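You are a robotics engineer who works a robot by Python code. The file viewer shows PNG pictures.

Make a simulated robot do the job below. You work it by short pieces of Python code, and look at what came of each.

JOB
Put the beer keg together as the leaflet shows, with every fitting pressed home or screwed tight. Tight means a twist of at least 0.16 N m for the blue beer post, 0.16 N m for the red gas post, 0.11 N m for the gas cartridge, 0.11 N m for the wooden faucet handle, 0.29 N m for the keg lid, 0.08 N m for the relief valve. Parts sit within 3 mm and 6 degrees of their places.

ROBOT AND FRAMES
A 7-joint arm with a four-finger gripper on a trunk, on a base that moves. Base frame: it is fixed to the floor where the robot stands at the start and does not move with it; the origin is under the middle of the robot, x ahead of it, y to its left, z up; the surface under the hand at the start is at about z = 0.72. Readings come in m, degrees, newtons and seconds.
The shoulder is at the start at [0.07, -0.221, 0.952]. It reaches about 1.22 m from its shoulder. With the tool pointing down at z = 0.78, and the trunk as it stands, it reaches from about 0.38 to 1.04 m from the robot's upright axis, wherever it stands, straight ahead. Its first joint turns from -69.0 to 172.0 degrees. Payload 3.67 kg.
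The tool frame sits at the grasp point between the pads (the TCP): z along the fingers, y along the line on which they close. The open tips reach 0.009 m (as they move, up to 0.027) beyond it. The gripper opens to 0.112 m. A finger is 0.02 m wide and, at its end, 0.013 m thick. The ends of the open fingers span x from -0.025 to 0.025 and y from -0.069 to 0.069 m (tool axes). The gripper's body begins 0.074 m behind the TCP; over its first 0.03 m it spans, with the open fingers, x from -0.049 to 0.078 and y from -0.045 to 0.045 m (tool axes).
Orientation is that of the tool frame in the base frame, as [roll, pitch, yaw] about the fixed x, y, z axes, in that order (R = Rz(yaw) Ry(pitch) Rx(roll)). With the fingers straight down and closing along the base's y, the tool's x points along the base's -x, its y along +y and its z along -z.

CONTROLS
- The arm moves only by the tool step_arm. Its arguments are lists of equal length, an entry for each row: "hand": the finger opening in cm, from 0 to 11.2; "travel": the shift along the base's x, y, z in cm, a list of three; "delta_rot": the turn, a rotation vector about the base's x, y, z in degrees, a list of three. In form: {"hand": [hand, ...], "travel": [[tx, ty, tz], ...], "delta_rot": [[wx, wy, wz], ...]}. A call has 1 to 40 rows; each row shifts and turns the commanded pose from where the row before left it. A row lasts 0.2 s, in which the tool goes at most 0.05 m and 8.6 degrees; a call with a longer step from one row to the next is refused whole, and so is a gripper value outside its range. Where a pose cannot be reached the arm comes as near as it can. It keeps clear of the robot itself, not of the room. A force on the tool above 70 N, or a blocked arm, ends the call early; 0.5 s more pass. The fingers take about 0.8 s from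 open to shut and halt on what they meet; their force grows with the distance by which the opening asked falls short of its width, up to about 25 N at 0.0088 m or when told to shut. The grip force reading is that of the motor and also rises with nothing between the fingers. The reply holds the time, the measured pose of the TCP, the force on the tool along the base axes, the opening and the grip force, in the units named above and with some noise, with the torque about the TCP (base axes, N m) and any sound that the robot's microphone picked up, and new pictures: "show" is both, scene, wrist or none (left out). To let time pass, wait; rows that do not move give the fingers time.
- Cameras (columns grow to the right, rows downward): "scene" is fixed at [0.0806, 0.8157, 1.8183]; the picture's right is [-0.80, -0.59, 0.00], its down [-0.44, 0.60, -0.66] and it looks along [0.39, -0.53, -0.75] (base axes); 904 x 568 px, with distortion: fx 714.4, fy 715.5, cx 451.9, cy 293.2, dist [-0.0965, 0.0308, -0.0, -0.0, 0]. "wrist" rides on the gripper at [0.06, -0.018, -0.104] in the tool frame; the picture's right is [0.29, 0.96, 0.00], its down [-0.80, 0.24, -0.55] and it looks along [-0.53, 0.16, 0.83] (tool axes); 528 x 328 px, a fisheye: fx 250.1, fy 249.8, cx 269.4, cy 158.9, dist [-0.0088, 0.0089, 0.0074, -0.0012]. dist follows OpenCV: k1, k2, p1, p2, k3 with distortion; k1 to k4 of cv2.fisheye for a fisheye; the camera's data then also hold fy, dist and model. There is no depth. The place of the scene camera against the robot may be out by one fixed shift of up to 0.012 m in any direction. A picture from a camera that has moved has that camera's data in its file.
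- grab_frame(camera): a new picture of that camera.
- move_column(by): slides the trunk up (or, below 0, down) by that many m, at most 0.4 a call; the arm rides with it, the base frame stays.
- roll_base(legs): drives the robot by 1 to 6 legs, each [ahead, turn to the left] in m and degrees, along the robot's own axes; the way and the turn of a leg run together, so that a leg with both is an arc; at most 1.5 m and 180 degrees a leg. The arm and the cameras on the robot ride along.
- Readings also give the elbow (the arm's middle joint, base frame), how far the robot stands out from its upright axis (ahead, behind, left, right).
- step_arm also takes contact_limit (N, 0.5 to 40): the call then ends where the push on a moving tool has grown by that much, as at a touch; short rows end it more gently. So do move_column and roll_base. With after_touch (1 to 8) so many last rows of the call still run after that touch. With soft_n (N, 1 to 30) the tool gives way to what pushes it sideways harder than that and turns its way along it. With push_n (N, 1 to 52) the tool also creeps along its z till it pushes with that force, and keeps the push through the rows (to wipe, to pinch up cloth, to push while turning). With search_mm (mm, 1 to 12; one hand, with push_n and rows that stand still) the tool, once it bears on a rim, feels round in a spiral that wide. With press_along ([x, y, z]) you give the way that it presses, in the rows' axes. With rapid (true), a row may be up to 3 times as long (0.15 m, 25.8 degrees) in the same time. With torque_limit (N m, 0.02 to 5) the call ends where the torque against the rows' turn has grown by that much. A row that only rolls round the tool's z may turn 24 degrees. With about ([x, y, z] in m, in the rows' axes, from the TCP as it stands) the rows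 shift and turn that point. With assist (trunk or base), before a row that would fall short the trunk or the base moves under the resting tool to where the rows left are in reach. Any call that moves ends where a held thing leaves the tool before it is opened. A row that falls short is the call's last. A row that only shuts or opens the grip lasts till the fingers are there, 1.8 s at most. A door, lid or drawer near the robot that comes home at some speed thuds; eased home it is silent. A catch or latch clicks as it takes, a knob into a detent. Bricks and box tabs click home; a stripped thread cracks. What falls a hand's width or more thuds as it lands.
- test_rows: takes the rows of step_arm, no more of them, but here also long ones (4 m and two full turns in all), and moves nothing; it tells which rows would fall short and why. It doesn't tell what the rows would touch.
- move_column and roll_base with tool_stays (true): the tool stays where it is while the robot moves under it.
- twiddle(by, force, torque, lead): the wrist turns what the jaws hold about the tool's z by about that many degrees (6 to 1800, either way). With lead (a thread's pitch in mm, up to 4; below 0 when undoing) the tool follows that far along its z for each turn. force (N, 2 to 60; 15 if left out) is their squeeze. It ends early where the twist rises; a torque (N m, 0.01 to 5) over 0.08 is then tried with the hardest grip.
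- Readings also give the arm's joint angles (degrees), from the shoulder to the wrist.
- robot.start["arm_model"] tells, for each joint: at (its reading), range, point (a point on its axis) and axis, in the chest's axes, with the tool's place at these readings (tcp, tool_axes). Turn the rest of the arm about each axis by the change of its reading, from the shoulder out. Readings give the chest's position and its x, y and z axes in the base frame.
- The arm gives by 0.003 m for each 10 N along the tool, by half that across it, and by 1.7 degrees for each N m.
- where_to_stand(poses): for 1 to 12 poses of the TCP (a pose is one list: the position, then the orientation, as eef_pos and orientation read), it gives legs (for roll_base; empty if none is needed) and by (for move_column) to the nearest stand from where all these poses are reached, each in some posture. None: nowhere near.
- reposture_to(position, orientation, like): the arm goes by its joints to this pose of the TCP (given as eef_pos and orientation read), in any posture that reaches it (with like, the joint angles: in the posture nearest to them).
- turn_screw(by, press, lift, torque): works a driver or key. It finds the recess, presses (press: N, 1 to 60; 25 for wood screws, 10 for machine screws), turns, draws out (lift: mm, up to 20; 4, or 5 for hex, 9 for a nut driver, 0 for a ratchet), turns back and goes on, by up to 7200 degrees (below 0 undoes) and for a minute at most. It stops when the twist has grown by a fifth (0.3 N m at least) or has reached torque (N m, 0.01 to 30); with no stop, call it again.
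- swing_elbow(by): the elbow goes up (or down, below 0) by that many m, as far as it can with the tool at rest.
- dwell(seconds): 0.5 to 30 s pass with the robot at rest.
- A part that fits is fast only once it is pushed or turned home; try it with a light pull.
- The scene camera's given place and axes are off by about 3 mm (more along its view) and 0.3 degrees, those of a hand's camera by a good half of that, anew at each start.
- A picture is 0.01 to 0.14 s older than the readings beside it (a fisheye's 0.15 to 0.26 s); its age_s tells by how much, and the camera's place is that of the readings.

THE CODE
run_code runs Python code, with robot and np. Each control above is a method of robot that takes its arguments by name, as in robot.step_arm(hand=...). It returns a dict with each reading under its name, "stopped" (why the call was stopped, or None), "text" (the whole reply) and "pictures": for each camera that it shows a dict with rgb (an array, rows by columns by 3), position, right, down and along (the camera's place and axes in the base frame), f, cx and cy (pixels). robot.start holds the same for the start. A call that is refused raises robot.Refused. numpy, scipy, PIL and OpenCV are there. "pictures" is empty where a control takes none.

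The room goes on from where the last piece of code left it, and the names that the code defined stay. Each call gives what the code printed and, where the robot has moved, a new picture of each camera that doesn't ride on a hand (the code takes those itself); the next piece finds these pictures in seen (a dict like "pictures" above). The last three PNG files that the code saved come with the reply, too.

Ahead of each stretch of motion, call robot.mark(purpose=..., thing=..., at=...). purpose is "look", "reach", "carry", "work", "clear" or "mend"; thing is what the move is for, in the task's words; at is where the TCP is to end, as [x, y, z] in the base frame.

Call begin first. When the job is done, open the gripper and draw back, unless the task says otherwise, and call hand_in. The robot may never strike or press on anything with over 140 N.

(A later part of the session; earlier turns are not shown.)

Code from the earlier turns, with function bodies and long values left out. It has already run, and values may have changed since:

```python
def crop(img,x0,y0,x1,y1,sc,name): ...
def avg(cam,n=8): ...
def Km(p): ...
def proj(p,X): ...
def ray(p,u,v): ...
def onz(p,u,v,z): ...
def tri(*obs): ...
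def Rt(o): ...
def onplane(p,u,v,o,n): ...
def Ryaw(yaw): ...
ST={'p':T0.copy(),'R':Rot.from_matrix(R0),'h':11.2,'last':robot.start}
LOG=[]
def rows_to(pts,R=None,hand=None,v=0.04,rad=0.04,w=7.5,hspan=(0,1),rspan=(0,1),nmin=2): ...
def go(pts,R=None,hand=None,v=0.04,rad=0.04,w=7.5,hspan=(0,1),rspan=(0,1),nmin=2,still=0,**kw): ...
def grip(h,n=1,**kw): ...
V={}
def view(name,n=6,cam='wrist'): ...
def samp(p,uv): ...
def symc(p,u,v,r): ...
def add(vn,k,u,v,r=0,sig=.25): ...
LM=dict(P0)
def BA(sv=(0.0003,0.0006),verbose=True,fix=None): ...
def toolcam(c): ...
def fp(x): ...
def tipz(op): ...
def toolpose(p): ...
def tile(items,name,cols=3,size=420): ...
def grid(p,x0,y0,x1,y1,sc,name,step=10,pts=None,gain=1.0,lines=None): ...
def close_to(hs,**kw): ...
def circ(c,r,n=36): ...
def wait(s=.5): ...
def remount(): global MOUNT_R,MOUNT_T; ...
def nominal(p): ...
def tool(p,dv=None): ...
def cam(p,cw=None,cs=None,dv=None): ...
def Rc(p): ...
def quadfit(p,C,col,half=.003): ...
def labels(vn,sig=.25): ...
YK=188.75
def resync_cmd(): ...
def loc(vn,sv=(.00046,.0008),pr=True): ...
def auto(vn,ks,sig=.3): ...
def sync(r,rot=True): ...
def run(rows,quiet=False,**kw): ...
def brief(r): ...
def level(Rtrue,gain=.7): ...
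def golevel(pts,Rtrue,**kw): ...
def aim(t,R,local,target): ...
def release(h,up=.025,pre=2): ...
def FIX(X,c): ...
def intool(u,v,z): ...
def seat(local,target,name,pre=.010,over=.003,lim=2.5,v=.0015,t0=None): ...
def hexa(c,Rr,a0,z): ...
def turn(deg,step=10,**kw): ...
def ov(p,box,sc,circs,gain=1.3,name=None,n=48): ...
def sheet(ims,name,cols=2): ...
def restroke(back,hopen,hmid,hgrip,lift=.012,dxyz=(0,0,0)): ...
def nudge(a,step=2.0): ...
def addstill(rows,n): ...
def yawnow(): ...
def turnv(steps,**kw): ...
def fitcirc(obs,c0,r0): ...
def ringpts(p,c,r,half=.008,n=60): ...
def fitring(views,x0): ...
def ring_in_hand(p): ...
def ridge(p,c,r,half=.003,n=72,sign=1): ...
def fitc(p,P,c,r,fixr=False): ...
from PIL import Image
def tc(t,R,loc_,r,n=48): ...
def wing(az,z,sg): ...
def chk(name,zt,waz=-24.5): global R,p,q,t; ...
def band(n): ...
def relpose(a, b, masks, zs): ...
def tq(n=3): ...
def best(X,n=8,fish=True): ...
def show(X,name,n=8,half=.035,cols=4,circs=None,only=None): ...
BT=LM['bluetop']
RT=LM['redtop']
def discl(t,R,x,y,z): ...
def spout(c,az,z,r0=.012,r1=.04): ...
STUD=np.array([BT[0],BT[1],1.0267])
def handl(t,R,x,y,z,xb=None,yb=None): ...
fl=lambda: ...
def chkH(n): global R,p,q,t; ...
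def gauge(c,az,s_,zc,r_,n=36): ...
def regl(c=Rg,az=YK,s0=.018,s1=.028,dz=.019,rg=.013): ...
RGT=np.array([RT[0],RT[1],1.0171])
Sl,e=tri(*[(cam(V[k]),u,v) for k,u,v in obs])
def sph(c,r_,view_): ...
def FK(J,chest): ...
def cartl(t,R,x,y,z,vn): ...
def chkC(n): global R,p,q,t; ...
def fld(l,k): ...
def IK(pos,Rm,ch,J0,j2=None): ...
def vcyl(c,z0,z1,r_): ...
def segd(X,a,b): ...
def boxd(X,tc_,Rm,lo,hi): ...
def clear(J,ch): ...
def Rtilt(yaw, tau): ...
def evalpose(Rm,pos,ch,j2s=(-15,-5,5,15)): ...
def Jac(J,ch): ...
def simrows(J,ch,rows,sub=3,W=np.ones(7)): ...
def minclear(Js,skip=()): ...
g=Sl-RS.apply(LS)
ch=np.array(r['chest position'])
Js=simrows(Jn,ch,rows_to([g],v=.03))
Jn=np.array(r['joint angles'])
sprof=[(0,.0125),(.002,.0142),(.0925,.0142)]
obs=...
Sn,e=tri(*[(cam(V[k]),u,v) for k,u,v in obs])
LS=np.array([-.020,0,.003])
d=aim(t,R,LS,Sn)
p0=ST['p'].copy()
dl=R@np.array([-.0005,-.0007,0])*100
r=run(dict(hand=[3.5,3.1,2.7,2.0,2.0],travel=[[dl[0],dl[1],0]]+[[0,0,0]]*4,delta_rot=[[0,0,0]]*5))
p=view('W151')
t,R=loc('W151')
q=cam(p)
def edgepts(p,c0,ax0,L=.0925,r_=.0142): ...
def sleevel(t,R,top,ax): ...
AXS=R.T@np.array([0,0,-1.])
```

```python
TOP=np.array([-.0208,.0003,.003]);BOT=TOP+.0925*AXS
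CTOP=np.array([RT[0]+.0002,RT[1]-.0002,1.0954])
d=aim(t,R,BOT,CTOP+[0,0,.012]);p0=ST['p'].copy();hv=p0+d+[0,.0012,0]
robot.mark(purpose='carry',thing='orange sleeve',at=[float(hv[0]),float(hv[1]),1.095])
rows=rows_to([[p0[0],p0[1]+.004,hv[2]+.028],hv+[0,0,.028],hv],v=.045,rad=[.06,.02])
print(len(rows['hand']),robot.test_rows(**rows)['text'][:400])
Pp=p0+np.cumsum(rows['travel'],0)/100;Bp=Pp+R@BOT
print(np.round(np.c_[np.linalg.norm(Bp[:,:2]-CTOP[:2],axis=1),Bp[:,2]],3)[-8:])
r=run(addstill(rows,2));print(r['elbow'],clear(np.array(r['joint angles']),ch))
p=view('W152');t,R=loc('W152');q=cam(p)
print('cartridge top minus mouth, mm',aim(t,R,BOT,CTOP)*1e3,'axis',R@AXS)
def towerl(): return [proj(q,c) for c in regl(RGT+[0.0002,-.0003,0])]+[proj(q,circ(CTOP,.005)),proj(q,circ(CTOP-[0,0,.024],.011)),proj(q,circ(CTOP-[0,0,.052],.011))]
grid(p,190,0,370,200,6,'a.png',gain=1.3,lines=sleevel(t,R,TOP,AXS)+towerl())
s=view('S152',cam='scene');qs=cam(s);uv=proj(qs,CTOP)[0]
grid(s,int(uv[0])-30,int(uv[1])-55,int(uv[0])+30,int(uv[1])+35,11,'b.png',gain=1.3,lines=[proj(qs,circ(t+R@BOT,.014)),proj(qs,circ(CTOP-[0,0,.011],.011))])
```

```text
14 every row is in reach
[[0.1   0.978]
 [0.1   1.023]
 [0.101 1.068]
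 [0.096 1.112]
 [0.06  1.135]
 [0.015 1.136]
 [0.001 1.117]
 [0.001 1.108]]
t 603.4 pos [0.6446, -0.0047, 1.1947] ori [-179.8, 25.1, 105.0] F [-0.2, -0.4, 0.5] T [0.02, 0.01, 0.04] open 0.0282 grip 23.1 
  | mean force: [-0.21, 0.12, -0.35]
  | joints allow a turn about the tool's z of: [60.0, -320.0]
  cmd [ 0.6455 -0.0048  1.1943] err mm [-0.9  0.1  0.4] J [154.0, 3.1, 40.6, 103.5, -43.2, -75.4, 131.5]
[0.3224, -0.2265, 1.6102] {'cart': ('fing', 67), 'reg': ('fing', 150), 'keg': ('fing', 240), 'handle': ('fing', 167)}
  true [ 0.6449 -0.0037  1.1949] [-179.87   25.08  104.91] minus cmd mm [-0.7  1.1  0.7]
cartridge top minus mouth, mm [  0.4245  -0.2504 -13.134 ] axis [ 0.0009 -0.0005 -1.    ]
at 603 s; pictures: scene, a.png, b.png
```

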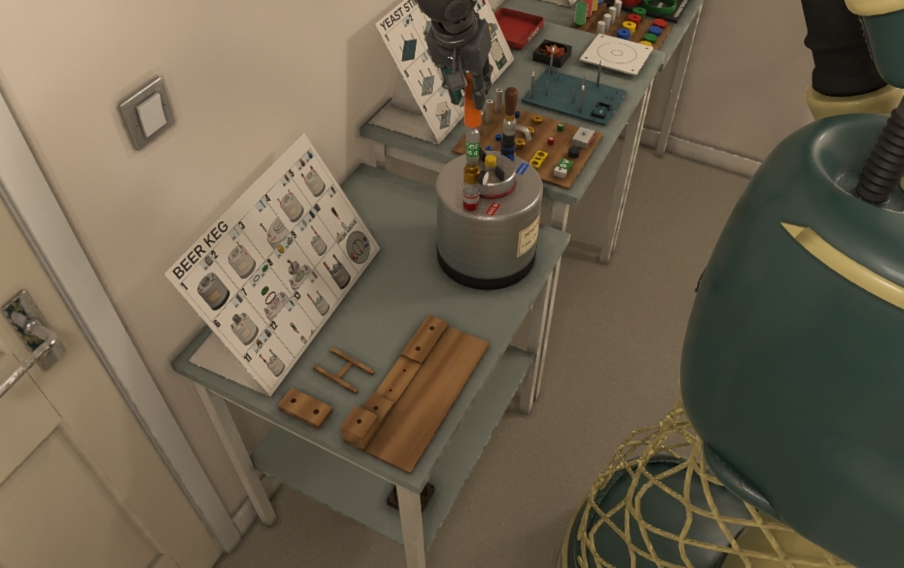

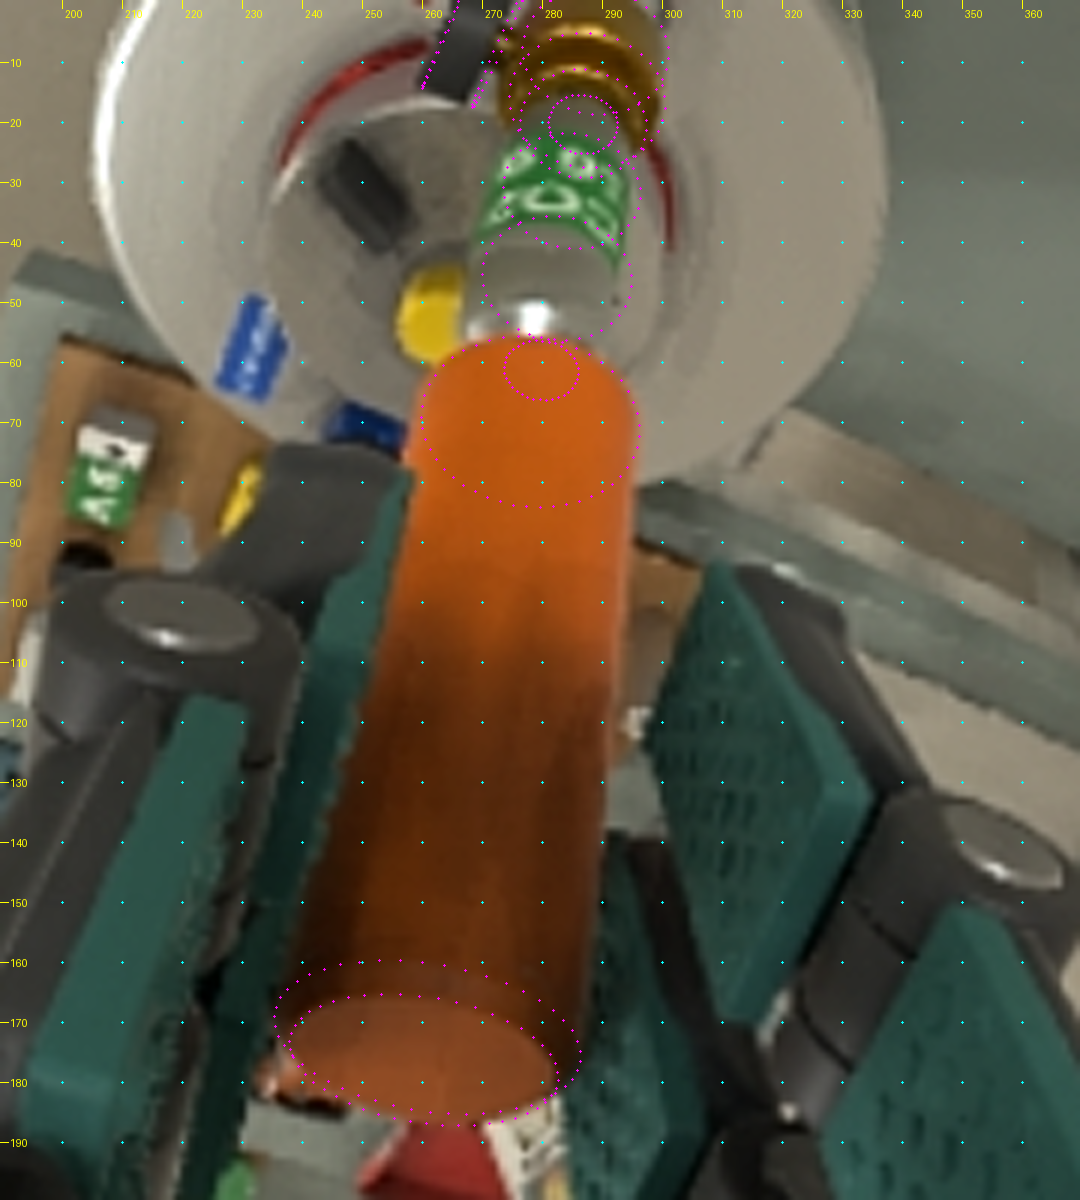

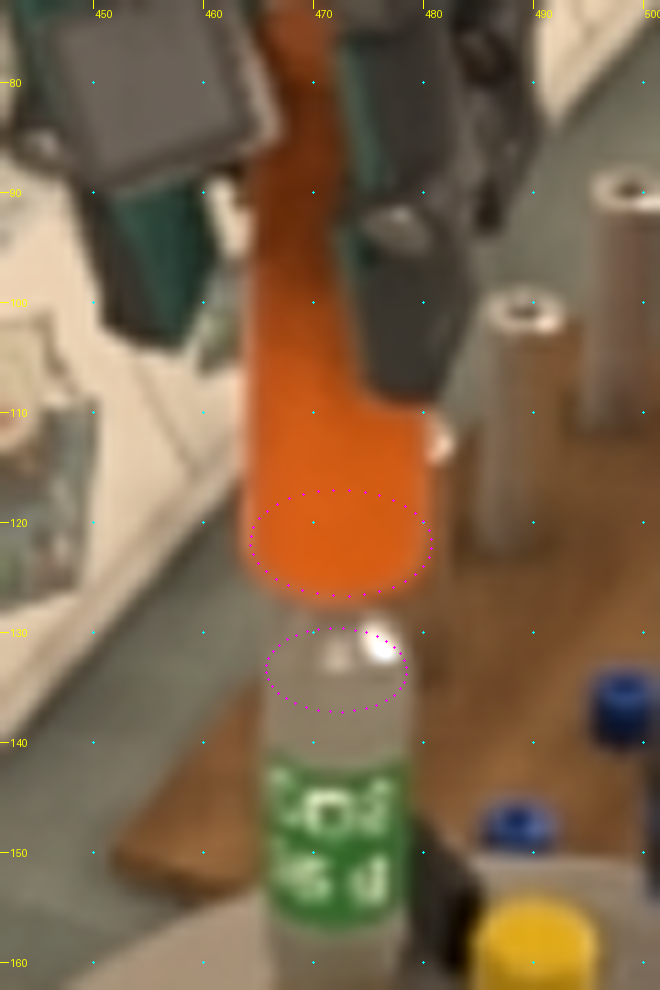

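```python
print(labels('W152'));t,R=loc('W152',sv=(.001,.0008));q=cam(V['W152']);p=V['W152']
print('cartridge top minus mouth, mm',aim(t,R,BOT,CTOP)*1e3)
grid(p,215,0,315,90,11,'a.png',gain=1.3,lines=sleevel(t,R,TOP,AXS)+towerl(),pts=proj(q,[LM['B%d'%i] for i in range(4)]))
```

```text
2
loc W152 2 dv [1.92 0.16 0.03] rms px 0.1
  true [ 0.6468 -0.0035  1.195 ] [-179.88   25.08  104.91] minus cmd mm [1.3 1.2 0.7]
cartridge top minus mouth, mm [ -1.5154  -0.4173 -13.1607]
at 603 s; pictures: a.png
```

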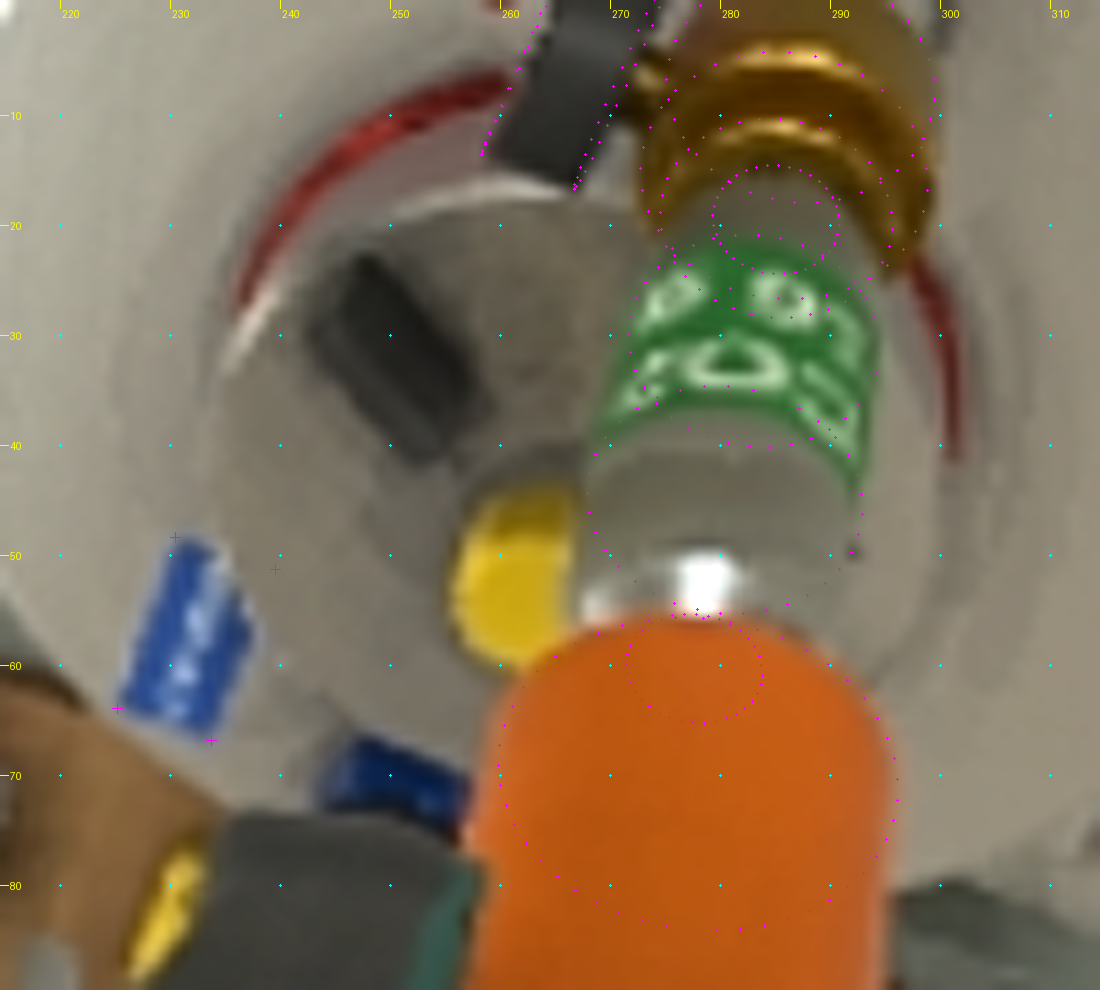

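```python
BOT=BOT+[0,-.0004,0]
d=aim(t,R,BOT,CTOP);print(d);p0=ST['p']+[d[0],d[1],0]
r=go([p0+[0,0,-.004],p0+[0,0,d[2]-.092]],v=.005,rad=.002,contact_limit=4)
p=view('W153');print(labels('W153'));t,R=loc('W153',sv=(.0008,.0008));q=cam(p)
print('mouth at',t+R@BOT,'axis',R@AXS)
grid(p,190,0,370,200,6,'a.png',gain=1.3,lines=sleevel(t,R,TOP,AXS)+[proj(q,c) for c in regl(RGT+[0.0002,-.0003,0])[2:]],pts=proj(q,[LM[k] for k in('B0','B1','B2','B3','G0','G1','G2','G3')]))
s=view('S153',cam='scene');qs=cam(s);uv=proj(qs,RGT)[0]
grid(s,int(uv[0])-30,int(uv[1])-55,int(uv[0])+30,int(uv[1])+35,11,'b.png',gain=1.3,lines=[proj(qs,circ(t+R@BOT,.014))])
```

```text
[-0.0011 -0.0003 -0.0132]
t 608.7 pos [0.6458, -0.0039, 1.0944] ori [-179.9, 24.9, 104.9] F [0.1, 0.4, 1.7] T [0.04, -0.06, -0.02] open 0.0282 grip 23.3 STOP
  | joints allow a turn about the tool's z of: [50.0, -330.0]
  | heard: snap
  | stopped in row 24: the force on the tool changed by as much as was asked; the commanded pose now lies on the row's line, as far along as the tool got
  cmd [ 0.6444 -0.0051  1.0943] err mm [1.4 1.2 0.1] J [149.1, 0.0, 37.6, 108.1, -46.7, -65.9, 137.2]
4
loc W153 4 dv [0.37 0.32 0.04] rms px 0.1
  true [ 0.6457 -0.0037  1.0944] [-179.91   24.95  104.93] minus cmd mm [1.3 1.4 0.1]
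mouth at [ 0.6509 -0.023   1.008 ] axis [ 0.0009  0.0019 -1.    ]
at 609 s; pictures: scene, a.png, b.png
```

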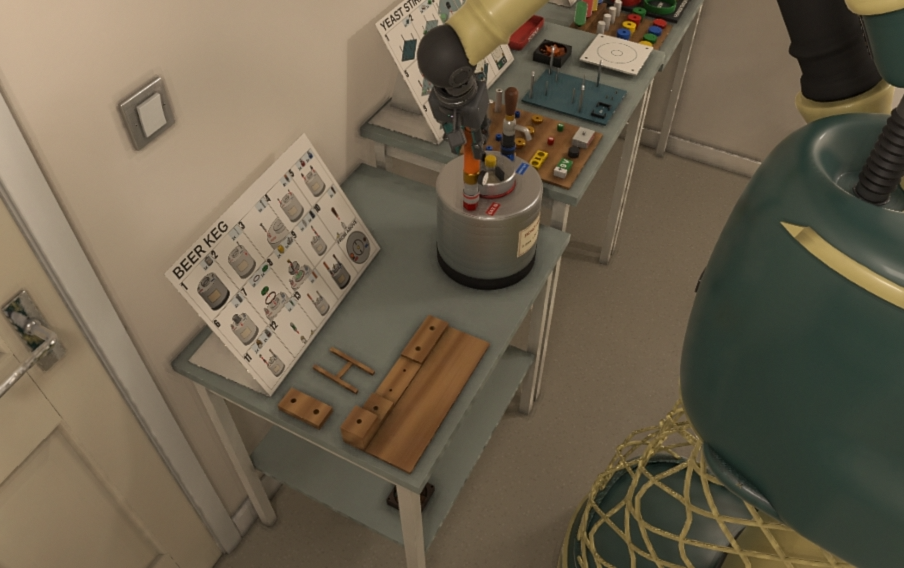

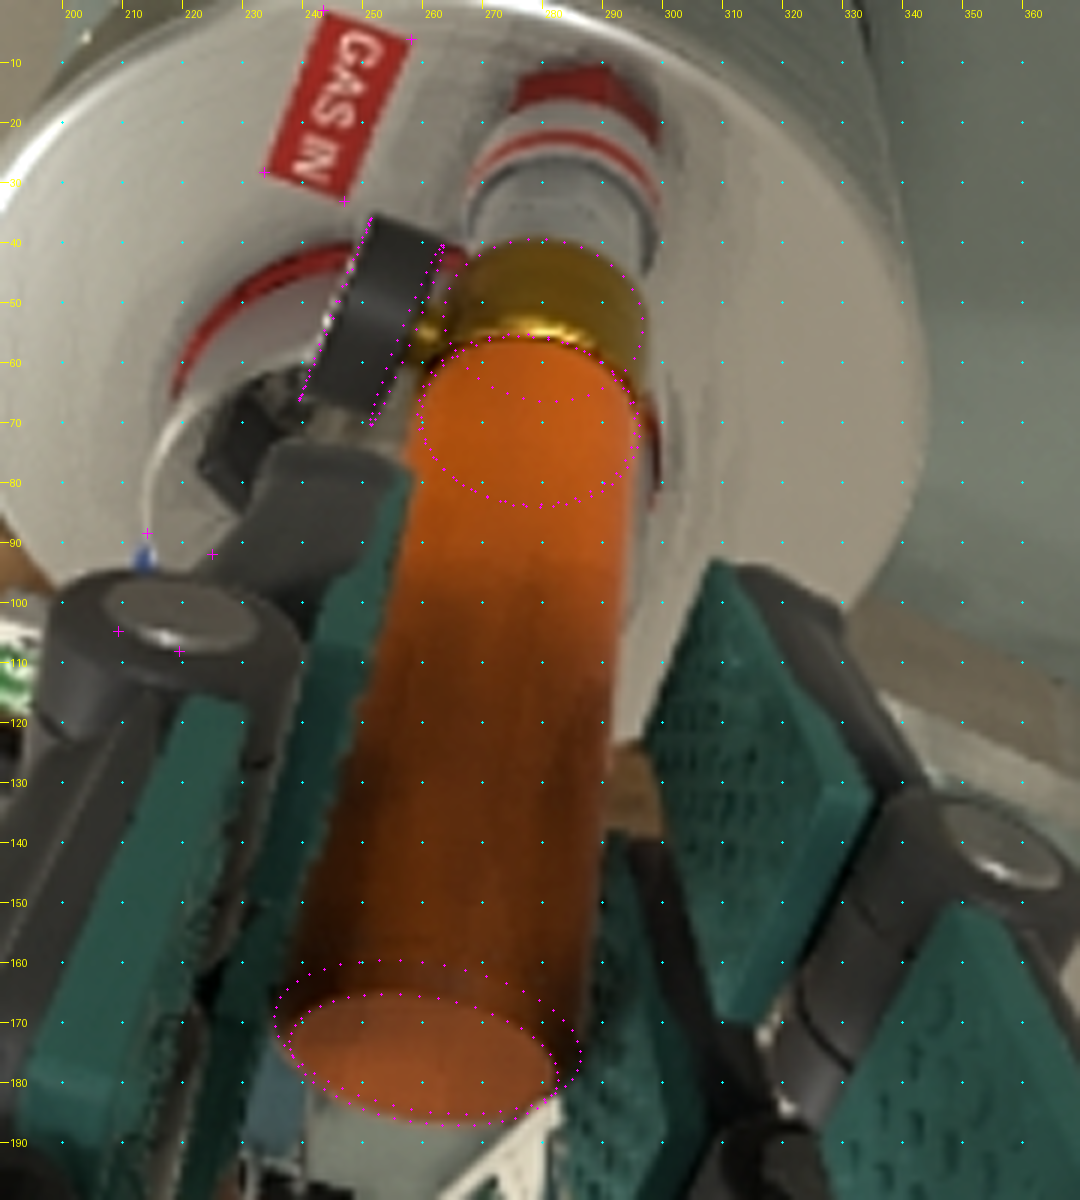

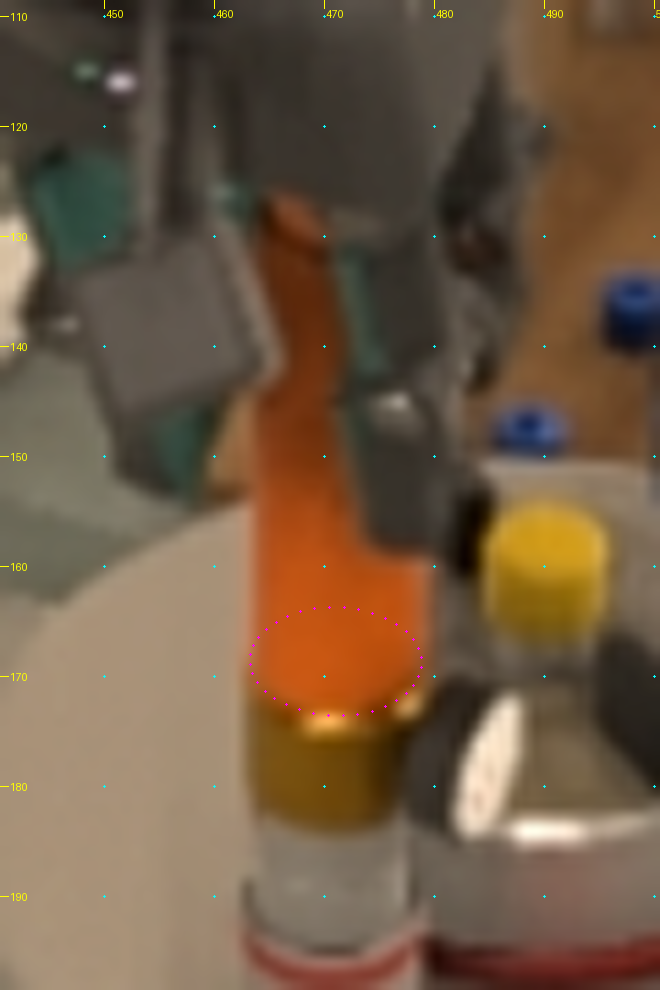

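```python
fin=np.array([0.59,0.11,1.19])
robot.mark(purpose='clear',thing='orange sleeve',at=[float(x) for x in fin])
r=run(dict(hand=[3.5,4.4,4.8],travel=[[0,0,0],[0,0,.1],[0,.1,.7]],delta_rot=[[0,0,0]]*3),quiet=True)
p0=ST['p'].copy()
rows=rows_to([p0+[-.004,.016,.055],fin],hand=8.0,v=.035,rad=.025,hspan=(.3,1))
print(robot.test_rows(**rows)['text'][:200])
r=run(addstill(rows,2));print(clear(np.array(r['joint angles']),ch))
p=view('W154');print(labels('W154'));t,R=loc('W154',sv=(.0008,.0008));q=cam(p)
grid(p,100,0,460,230,4,'a.png',gain=1.2,step=20,lines=[proj(q,c) for c in regl(RGT+[0.0002,-.0003,0])[4:]]+[proj(q,spout(STUD,YK,STUD[2]-.025))],pts=proj(q,[[RT[0],RT[1],1.1005],[BT[0],BT[1],1.081]]))
s=view('S154',cam='scene');qs=cam(s)
grid(s,420,70,570,300,5,'b.png',gain=1.25,step=20,pts=proj(qs,[LM[k] for k in('B0','B1','B2','B3','G0','G1','G2','G3')]))
```

```text
every row is in reach
t 612.8 pos [0.5904, 0.1113, 1.189] ori [179.8, 24.9, 104.9] F [1.9, -0.4, -0.3] T [-0.02, -0.01, -0.04] open 0.0799 grip 0.0 
  | mean force: [-0.11, -0.16, 0.37]
  | joints allow a turn about the tool's z of: [40.0, -330.0]
  cmd [0.59 0.11 1.19] err mm [ 0.4  1.3 -1. ] J [154.8, -5.5, 47.7, 101.0, -36.9, -76.4, 137.9]
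{'cart': ('fing', 128), 'reg': ('fing', 190), 'keg': ('fing', 269), 'handle': ('fing', 276)}
5
loc W154 5 dv [0.85 0.13 0.16] rms px 0.11
  true [0.5908 0.1118 1.1892] [179.82  24.97 104.93] minus cmd mm [ 0.8  1.8 -0.8]
at 613 s; pictures: scene, a.png, b.png
```

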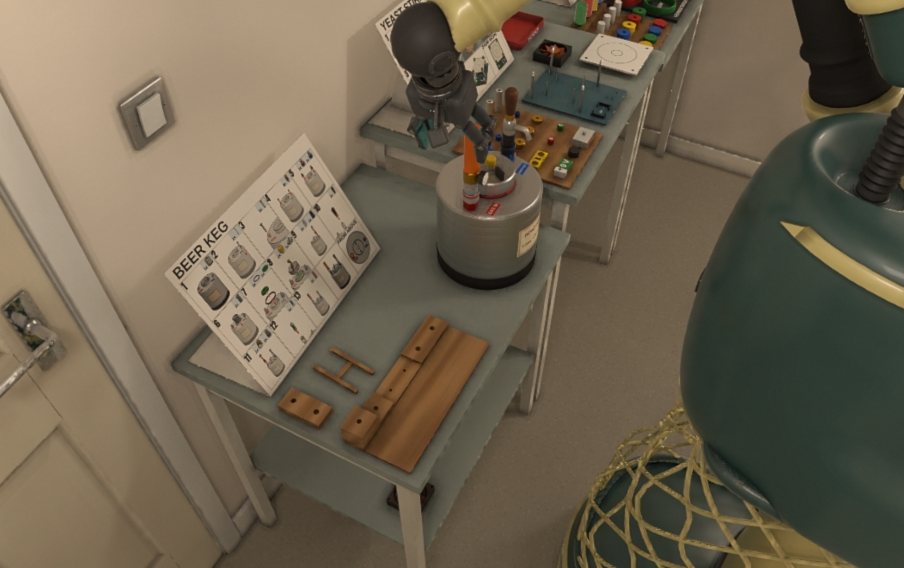

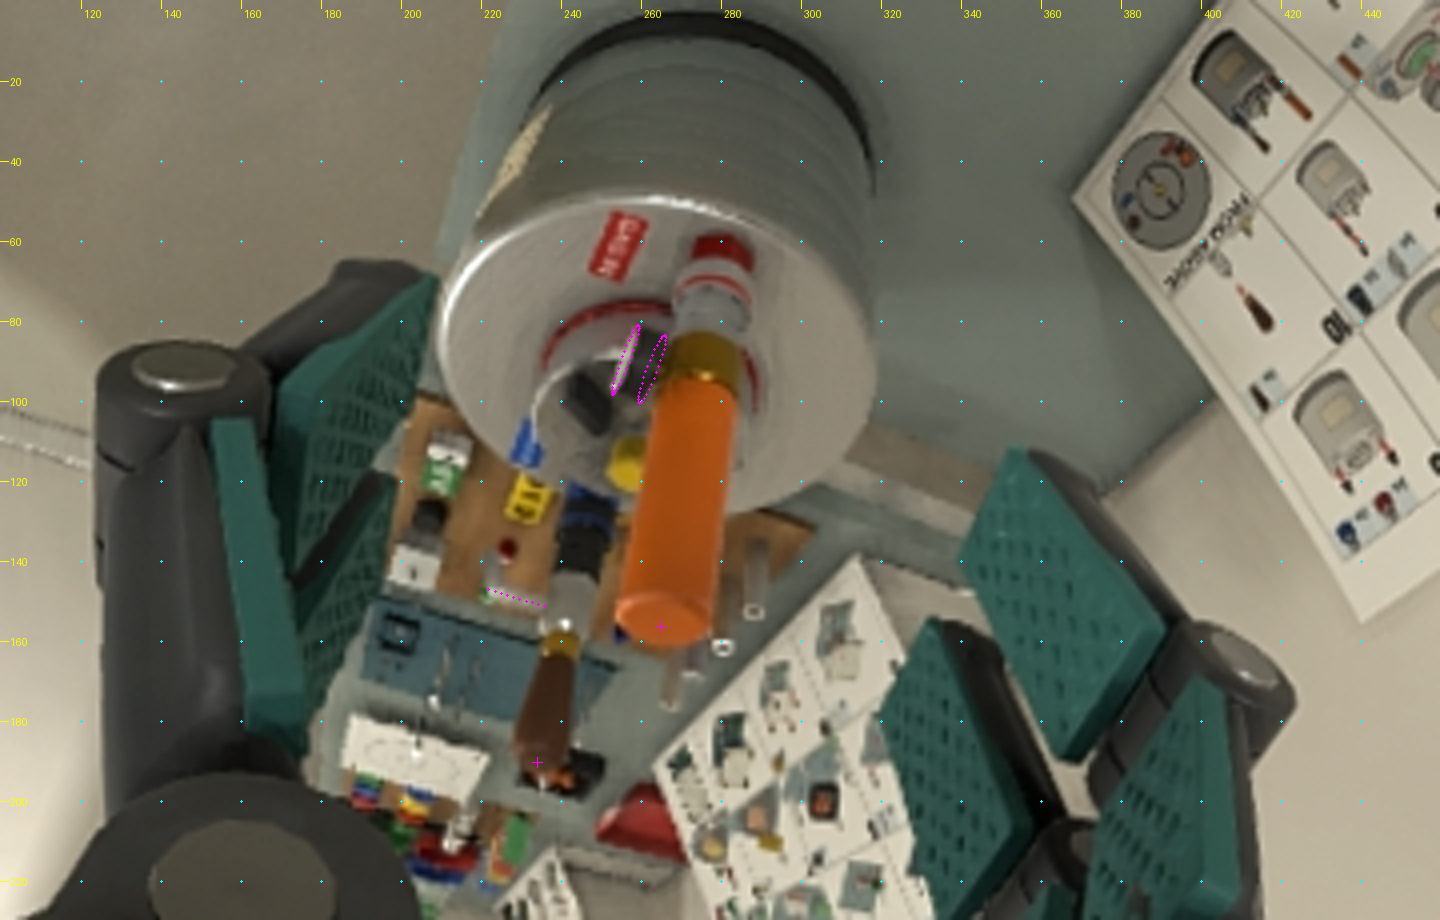

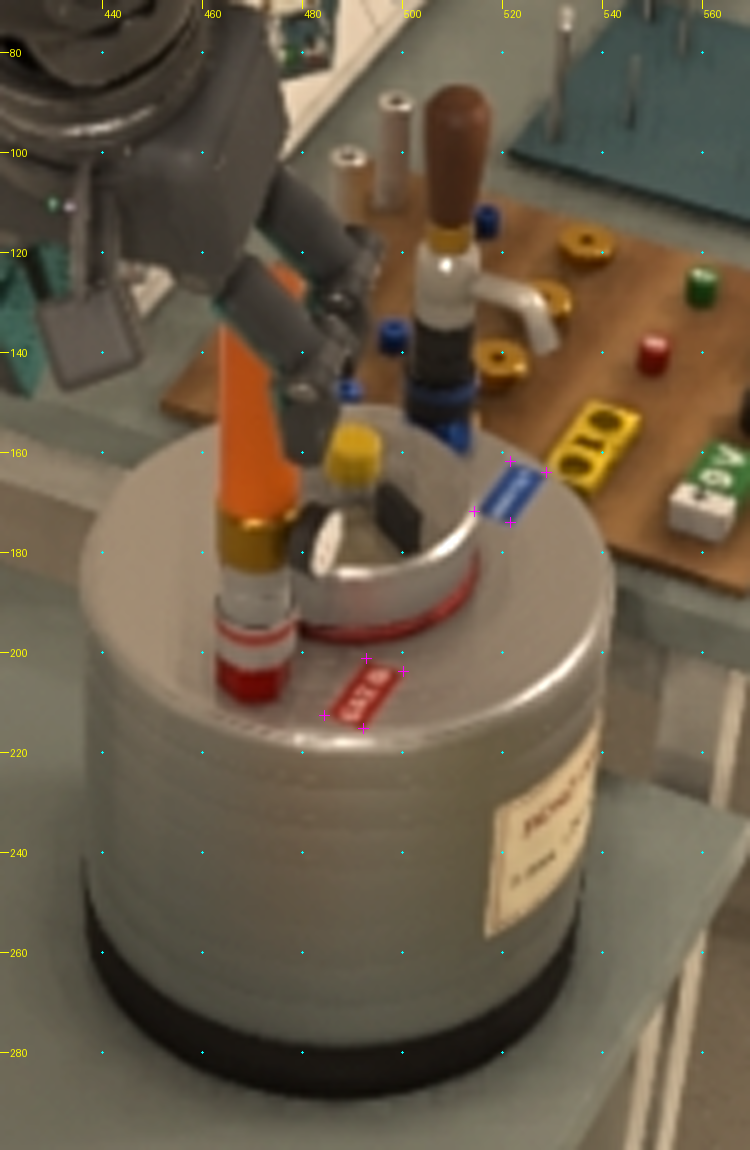

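```python
for l in LOG:
    h=fld(l,'heard')
    if h: print(fld(l,'time'),h)
a=V['S0']['rgb'].astype(np.uint8);b=np.clip(V['S154']['rgb'],0,255).astype(np.uint8)
sheet([Image.fromarray(a[0:490,150:700]).resize((935,833),Image.BICUBIC),Image.fromarray(b[0:490,150:700]).resize((935,833),Image.BICUBIC)],'a.png')
```

```text
260.8 snap
413.6 snap
429.0 snap
503.7 snap
517.4 snap
608.7 snap
at 613 s; pictures: a.png
```

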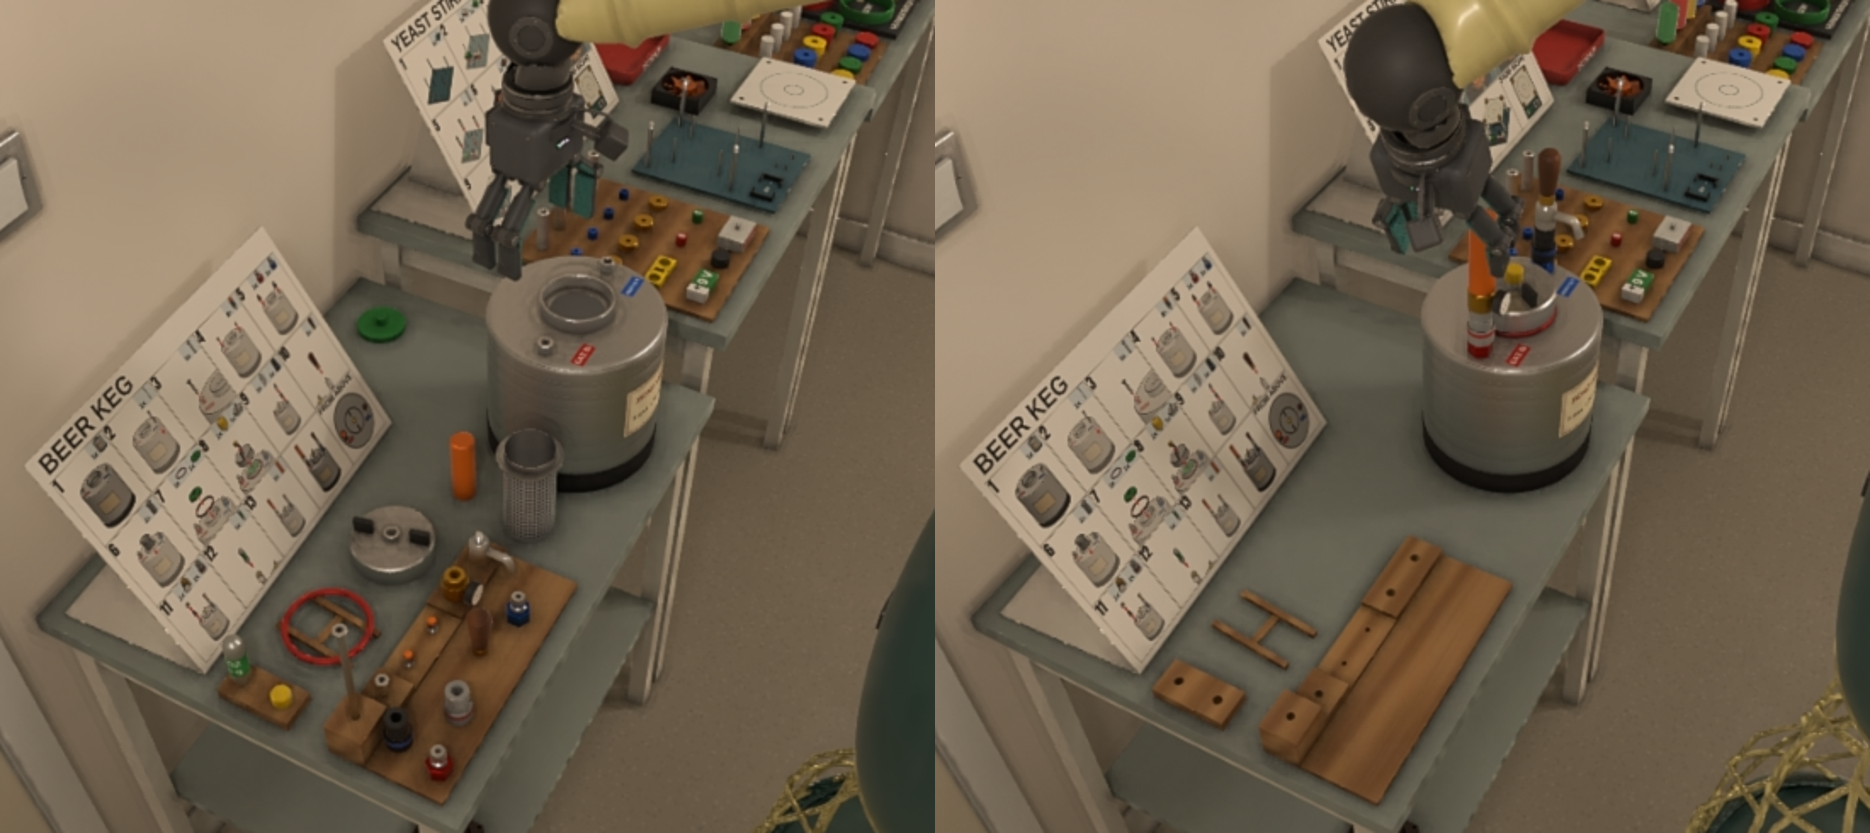

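Request:
hand_in()

```text
Handed in.
```

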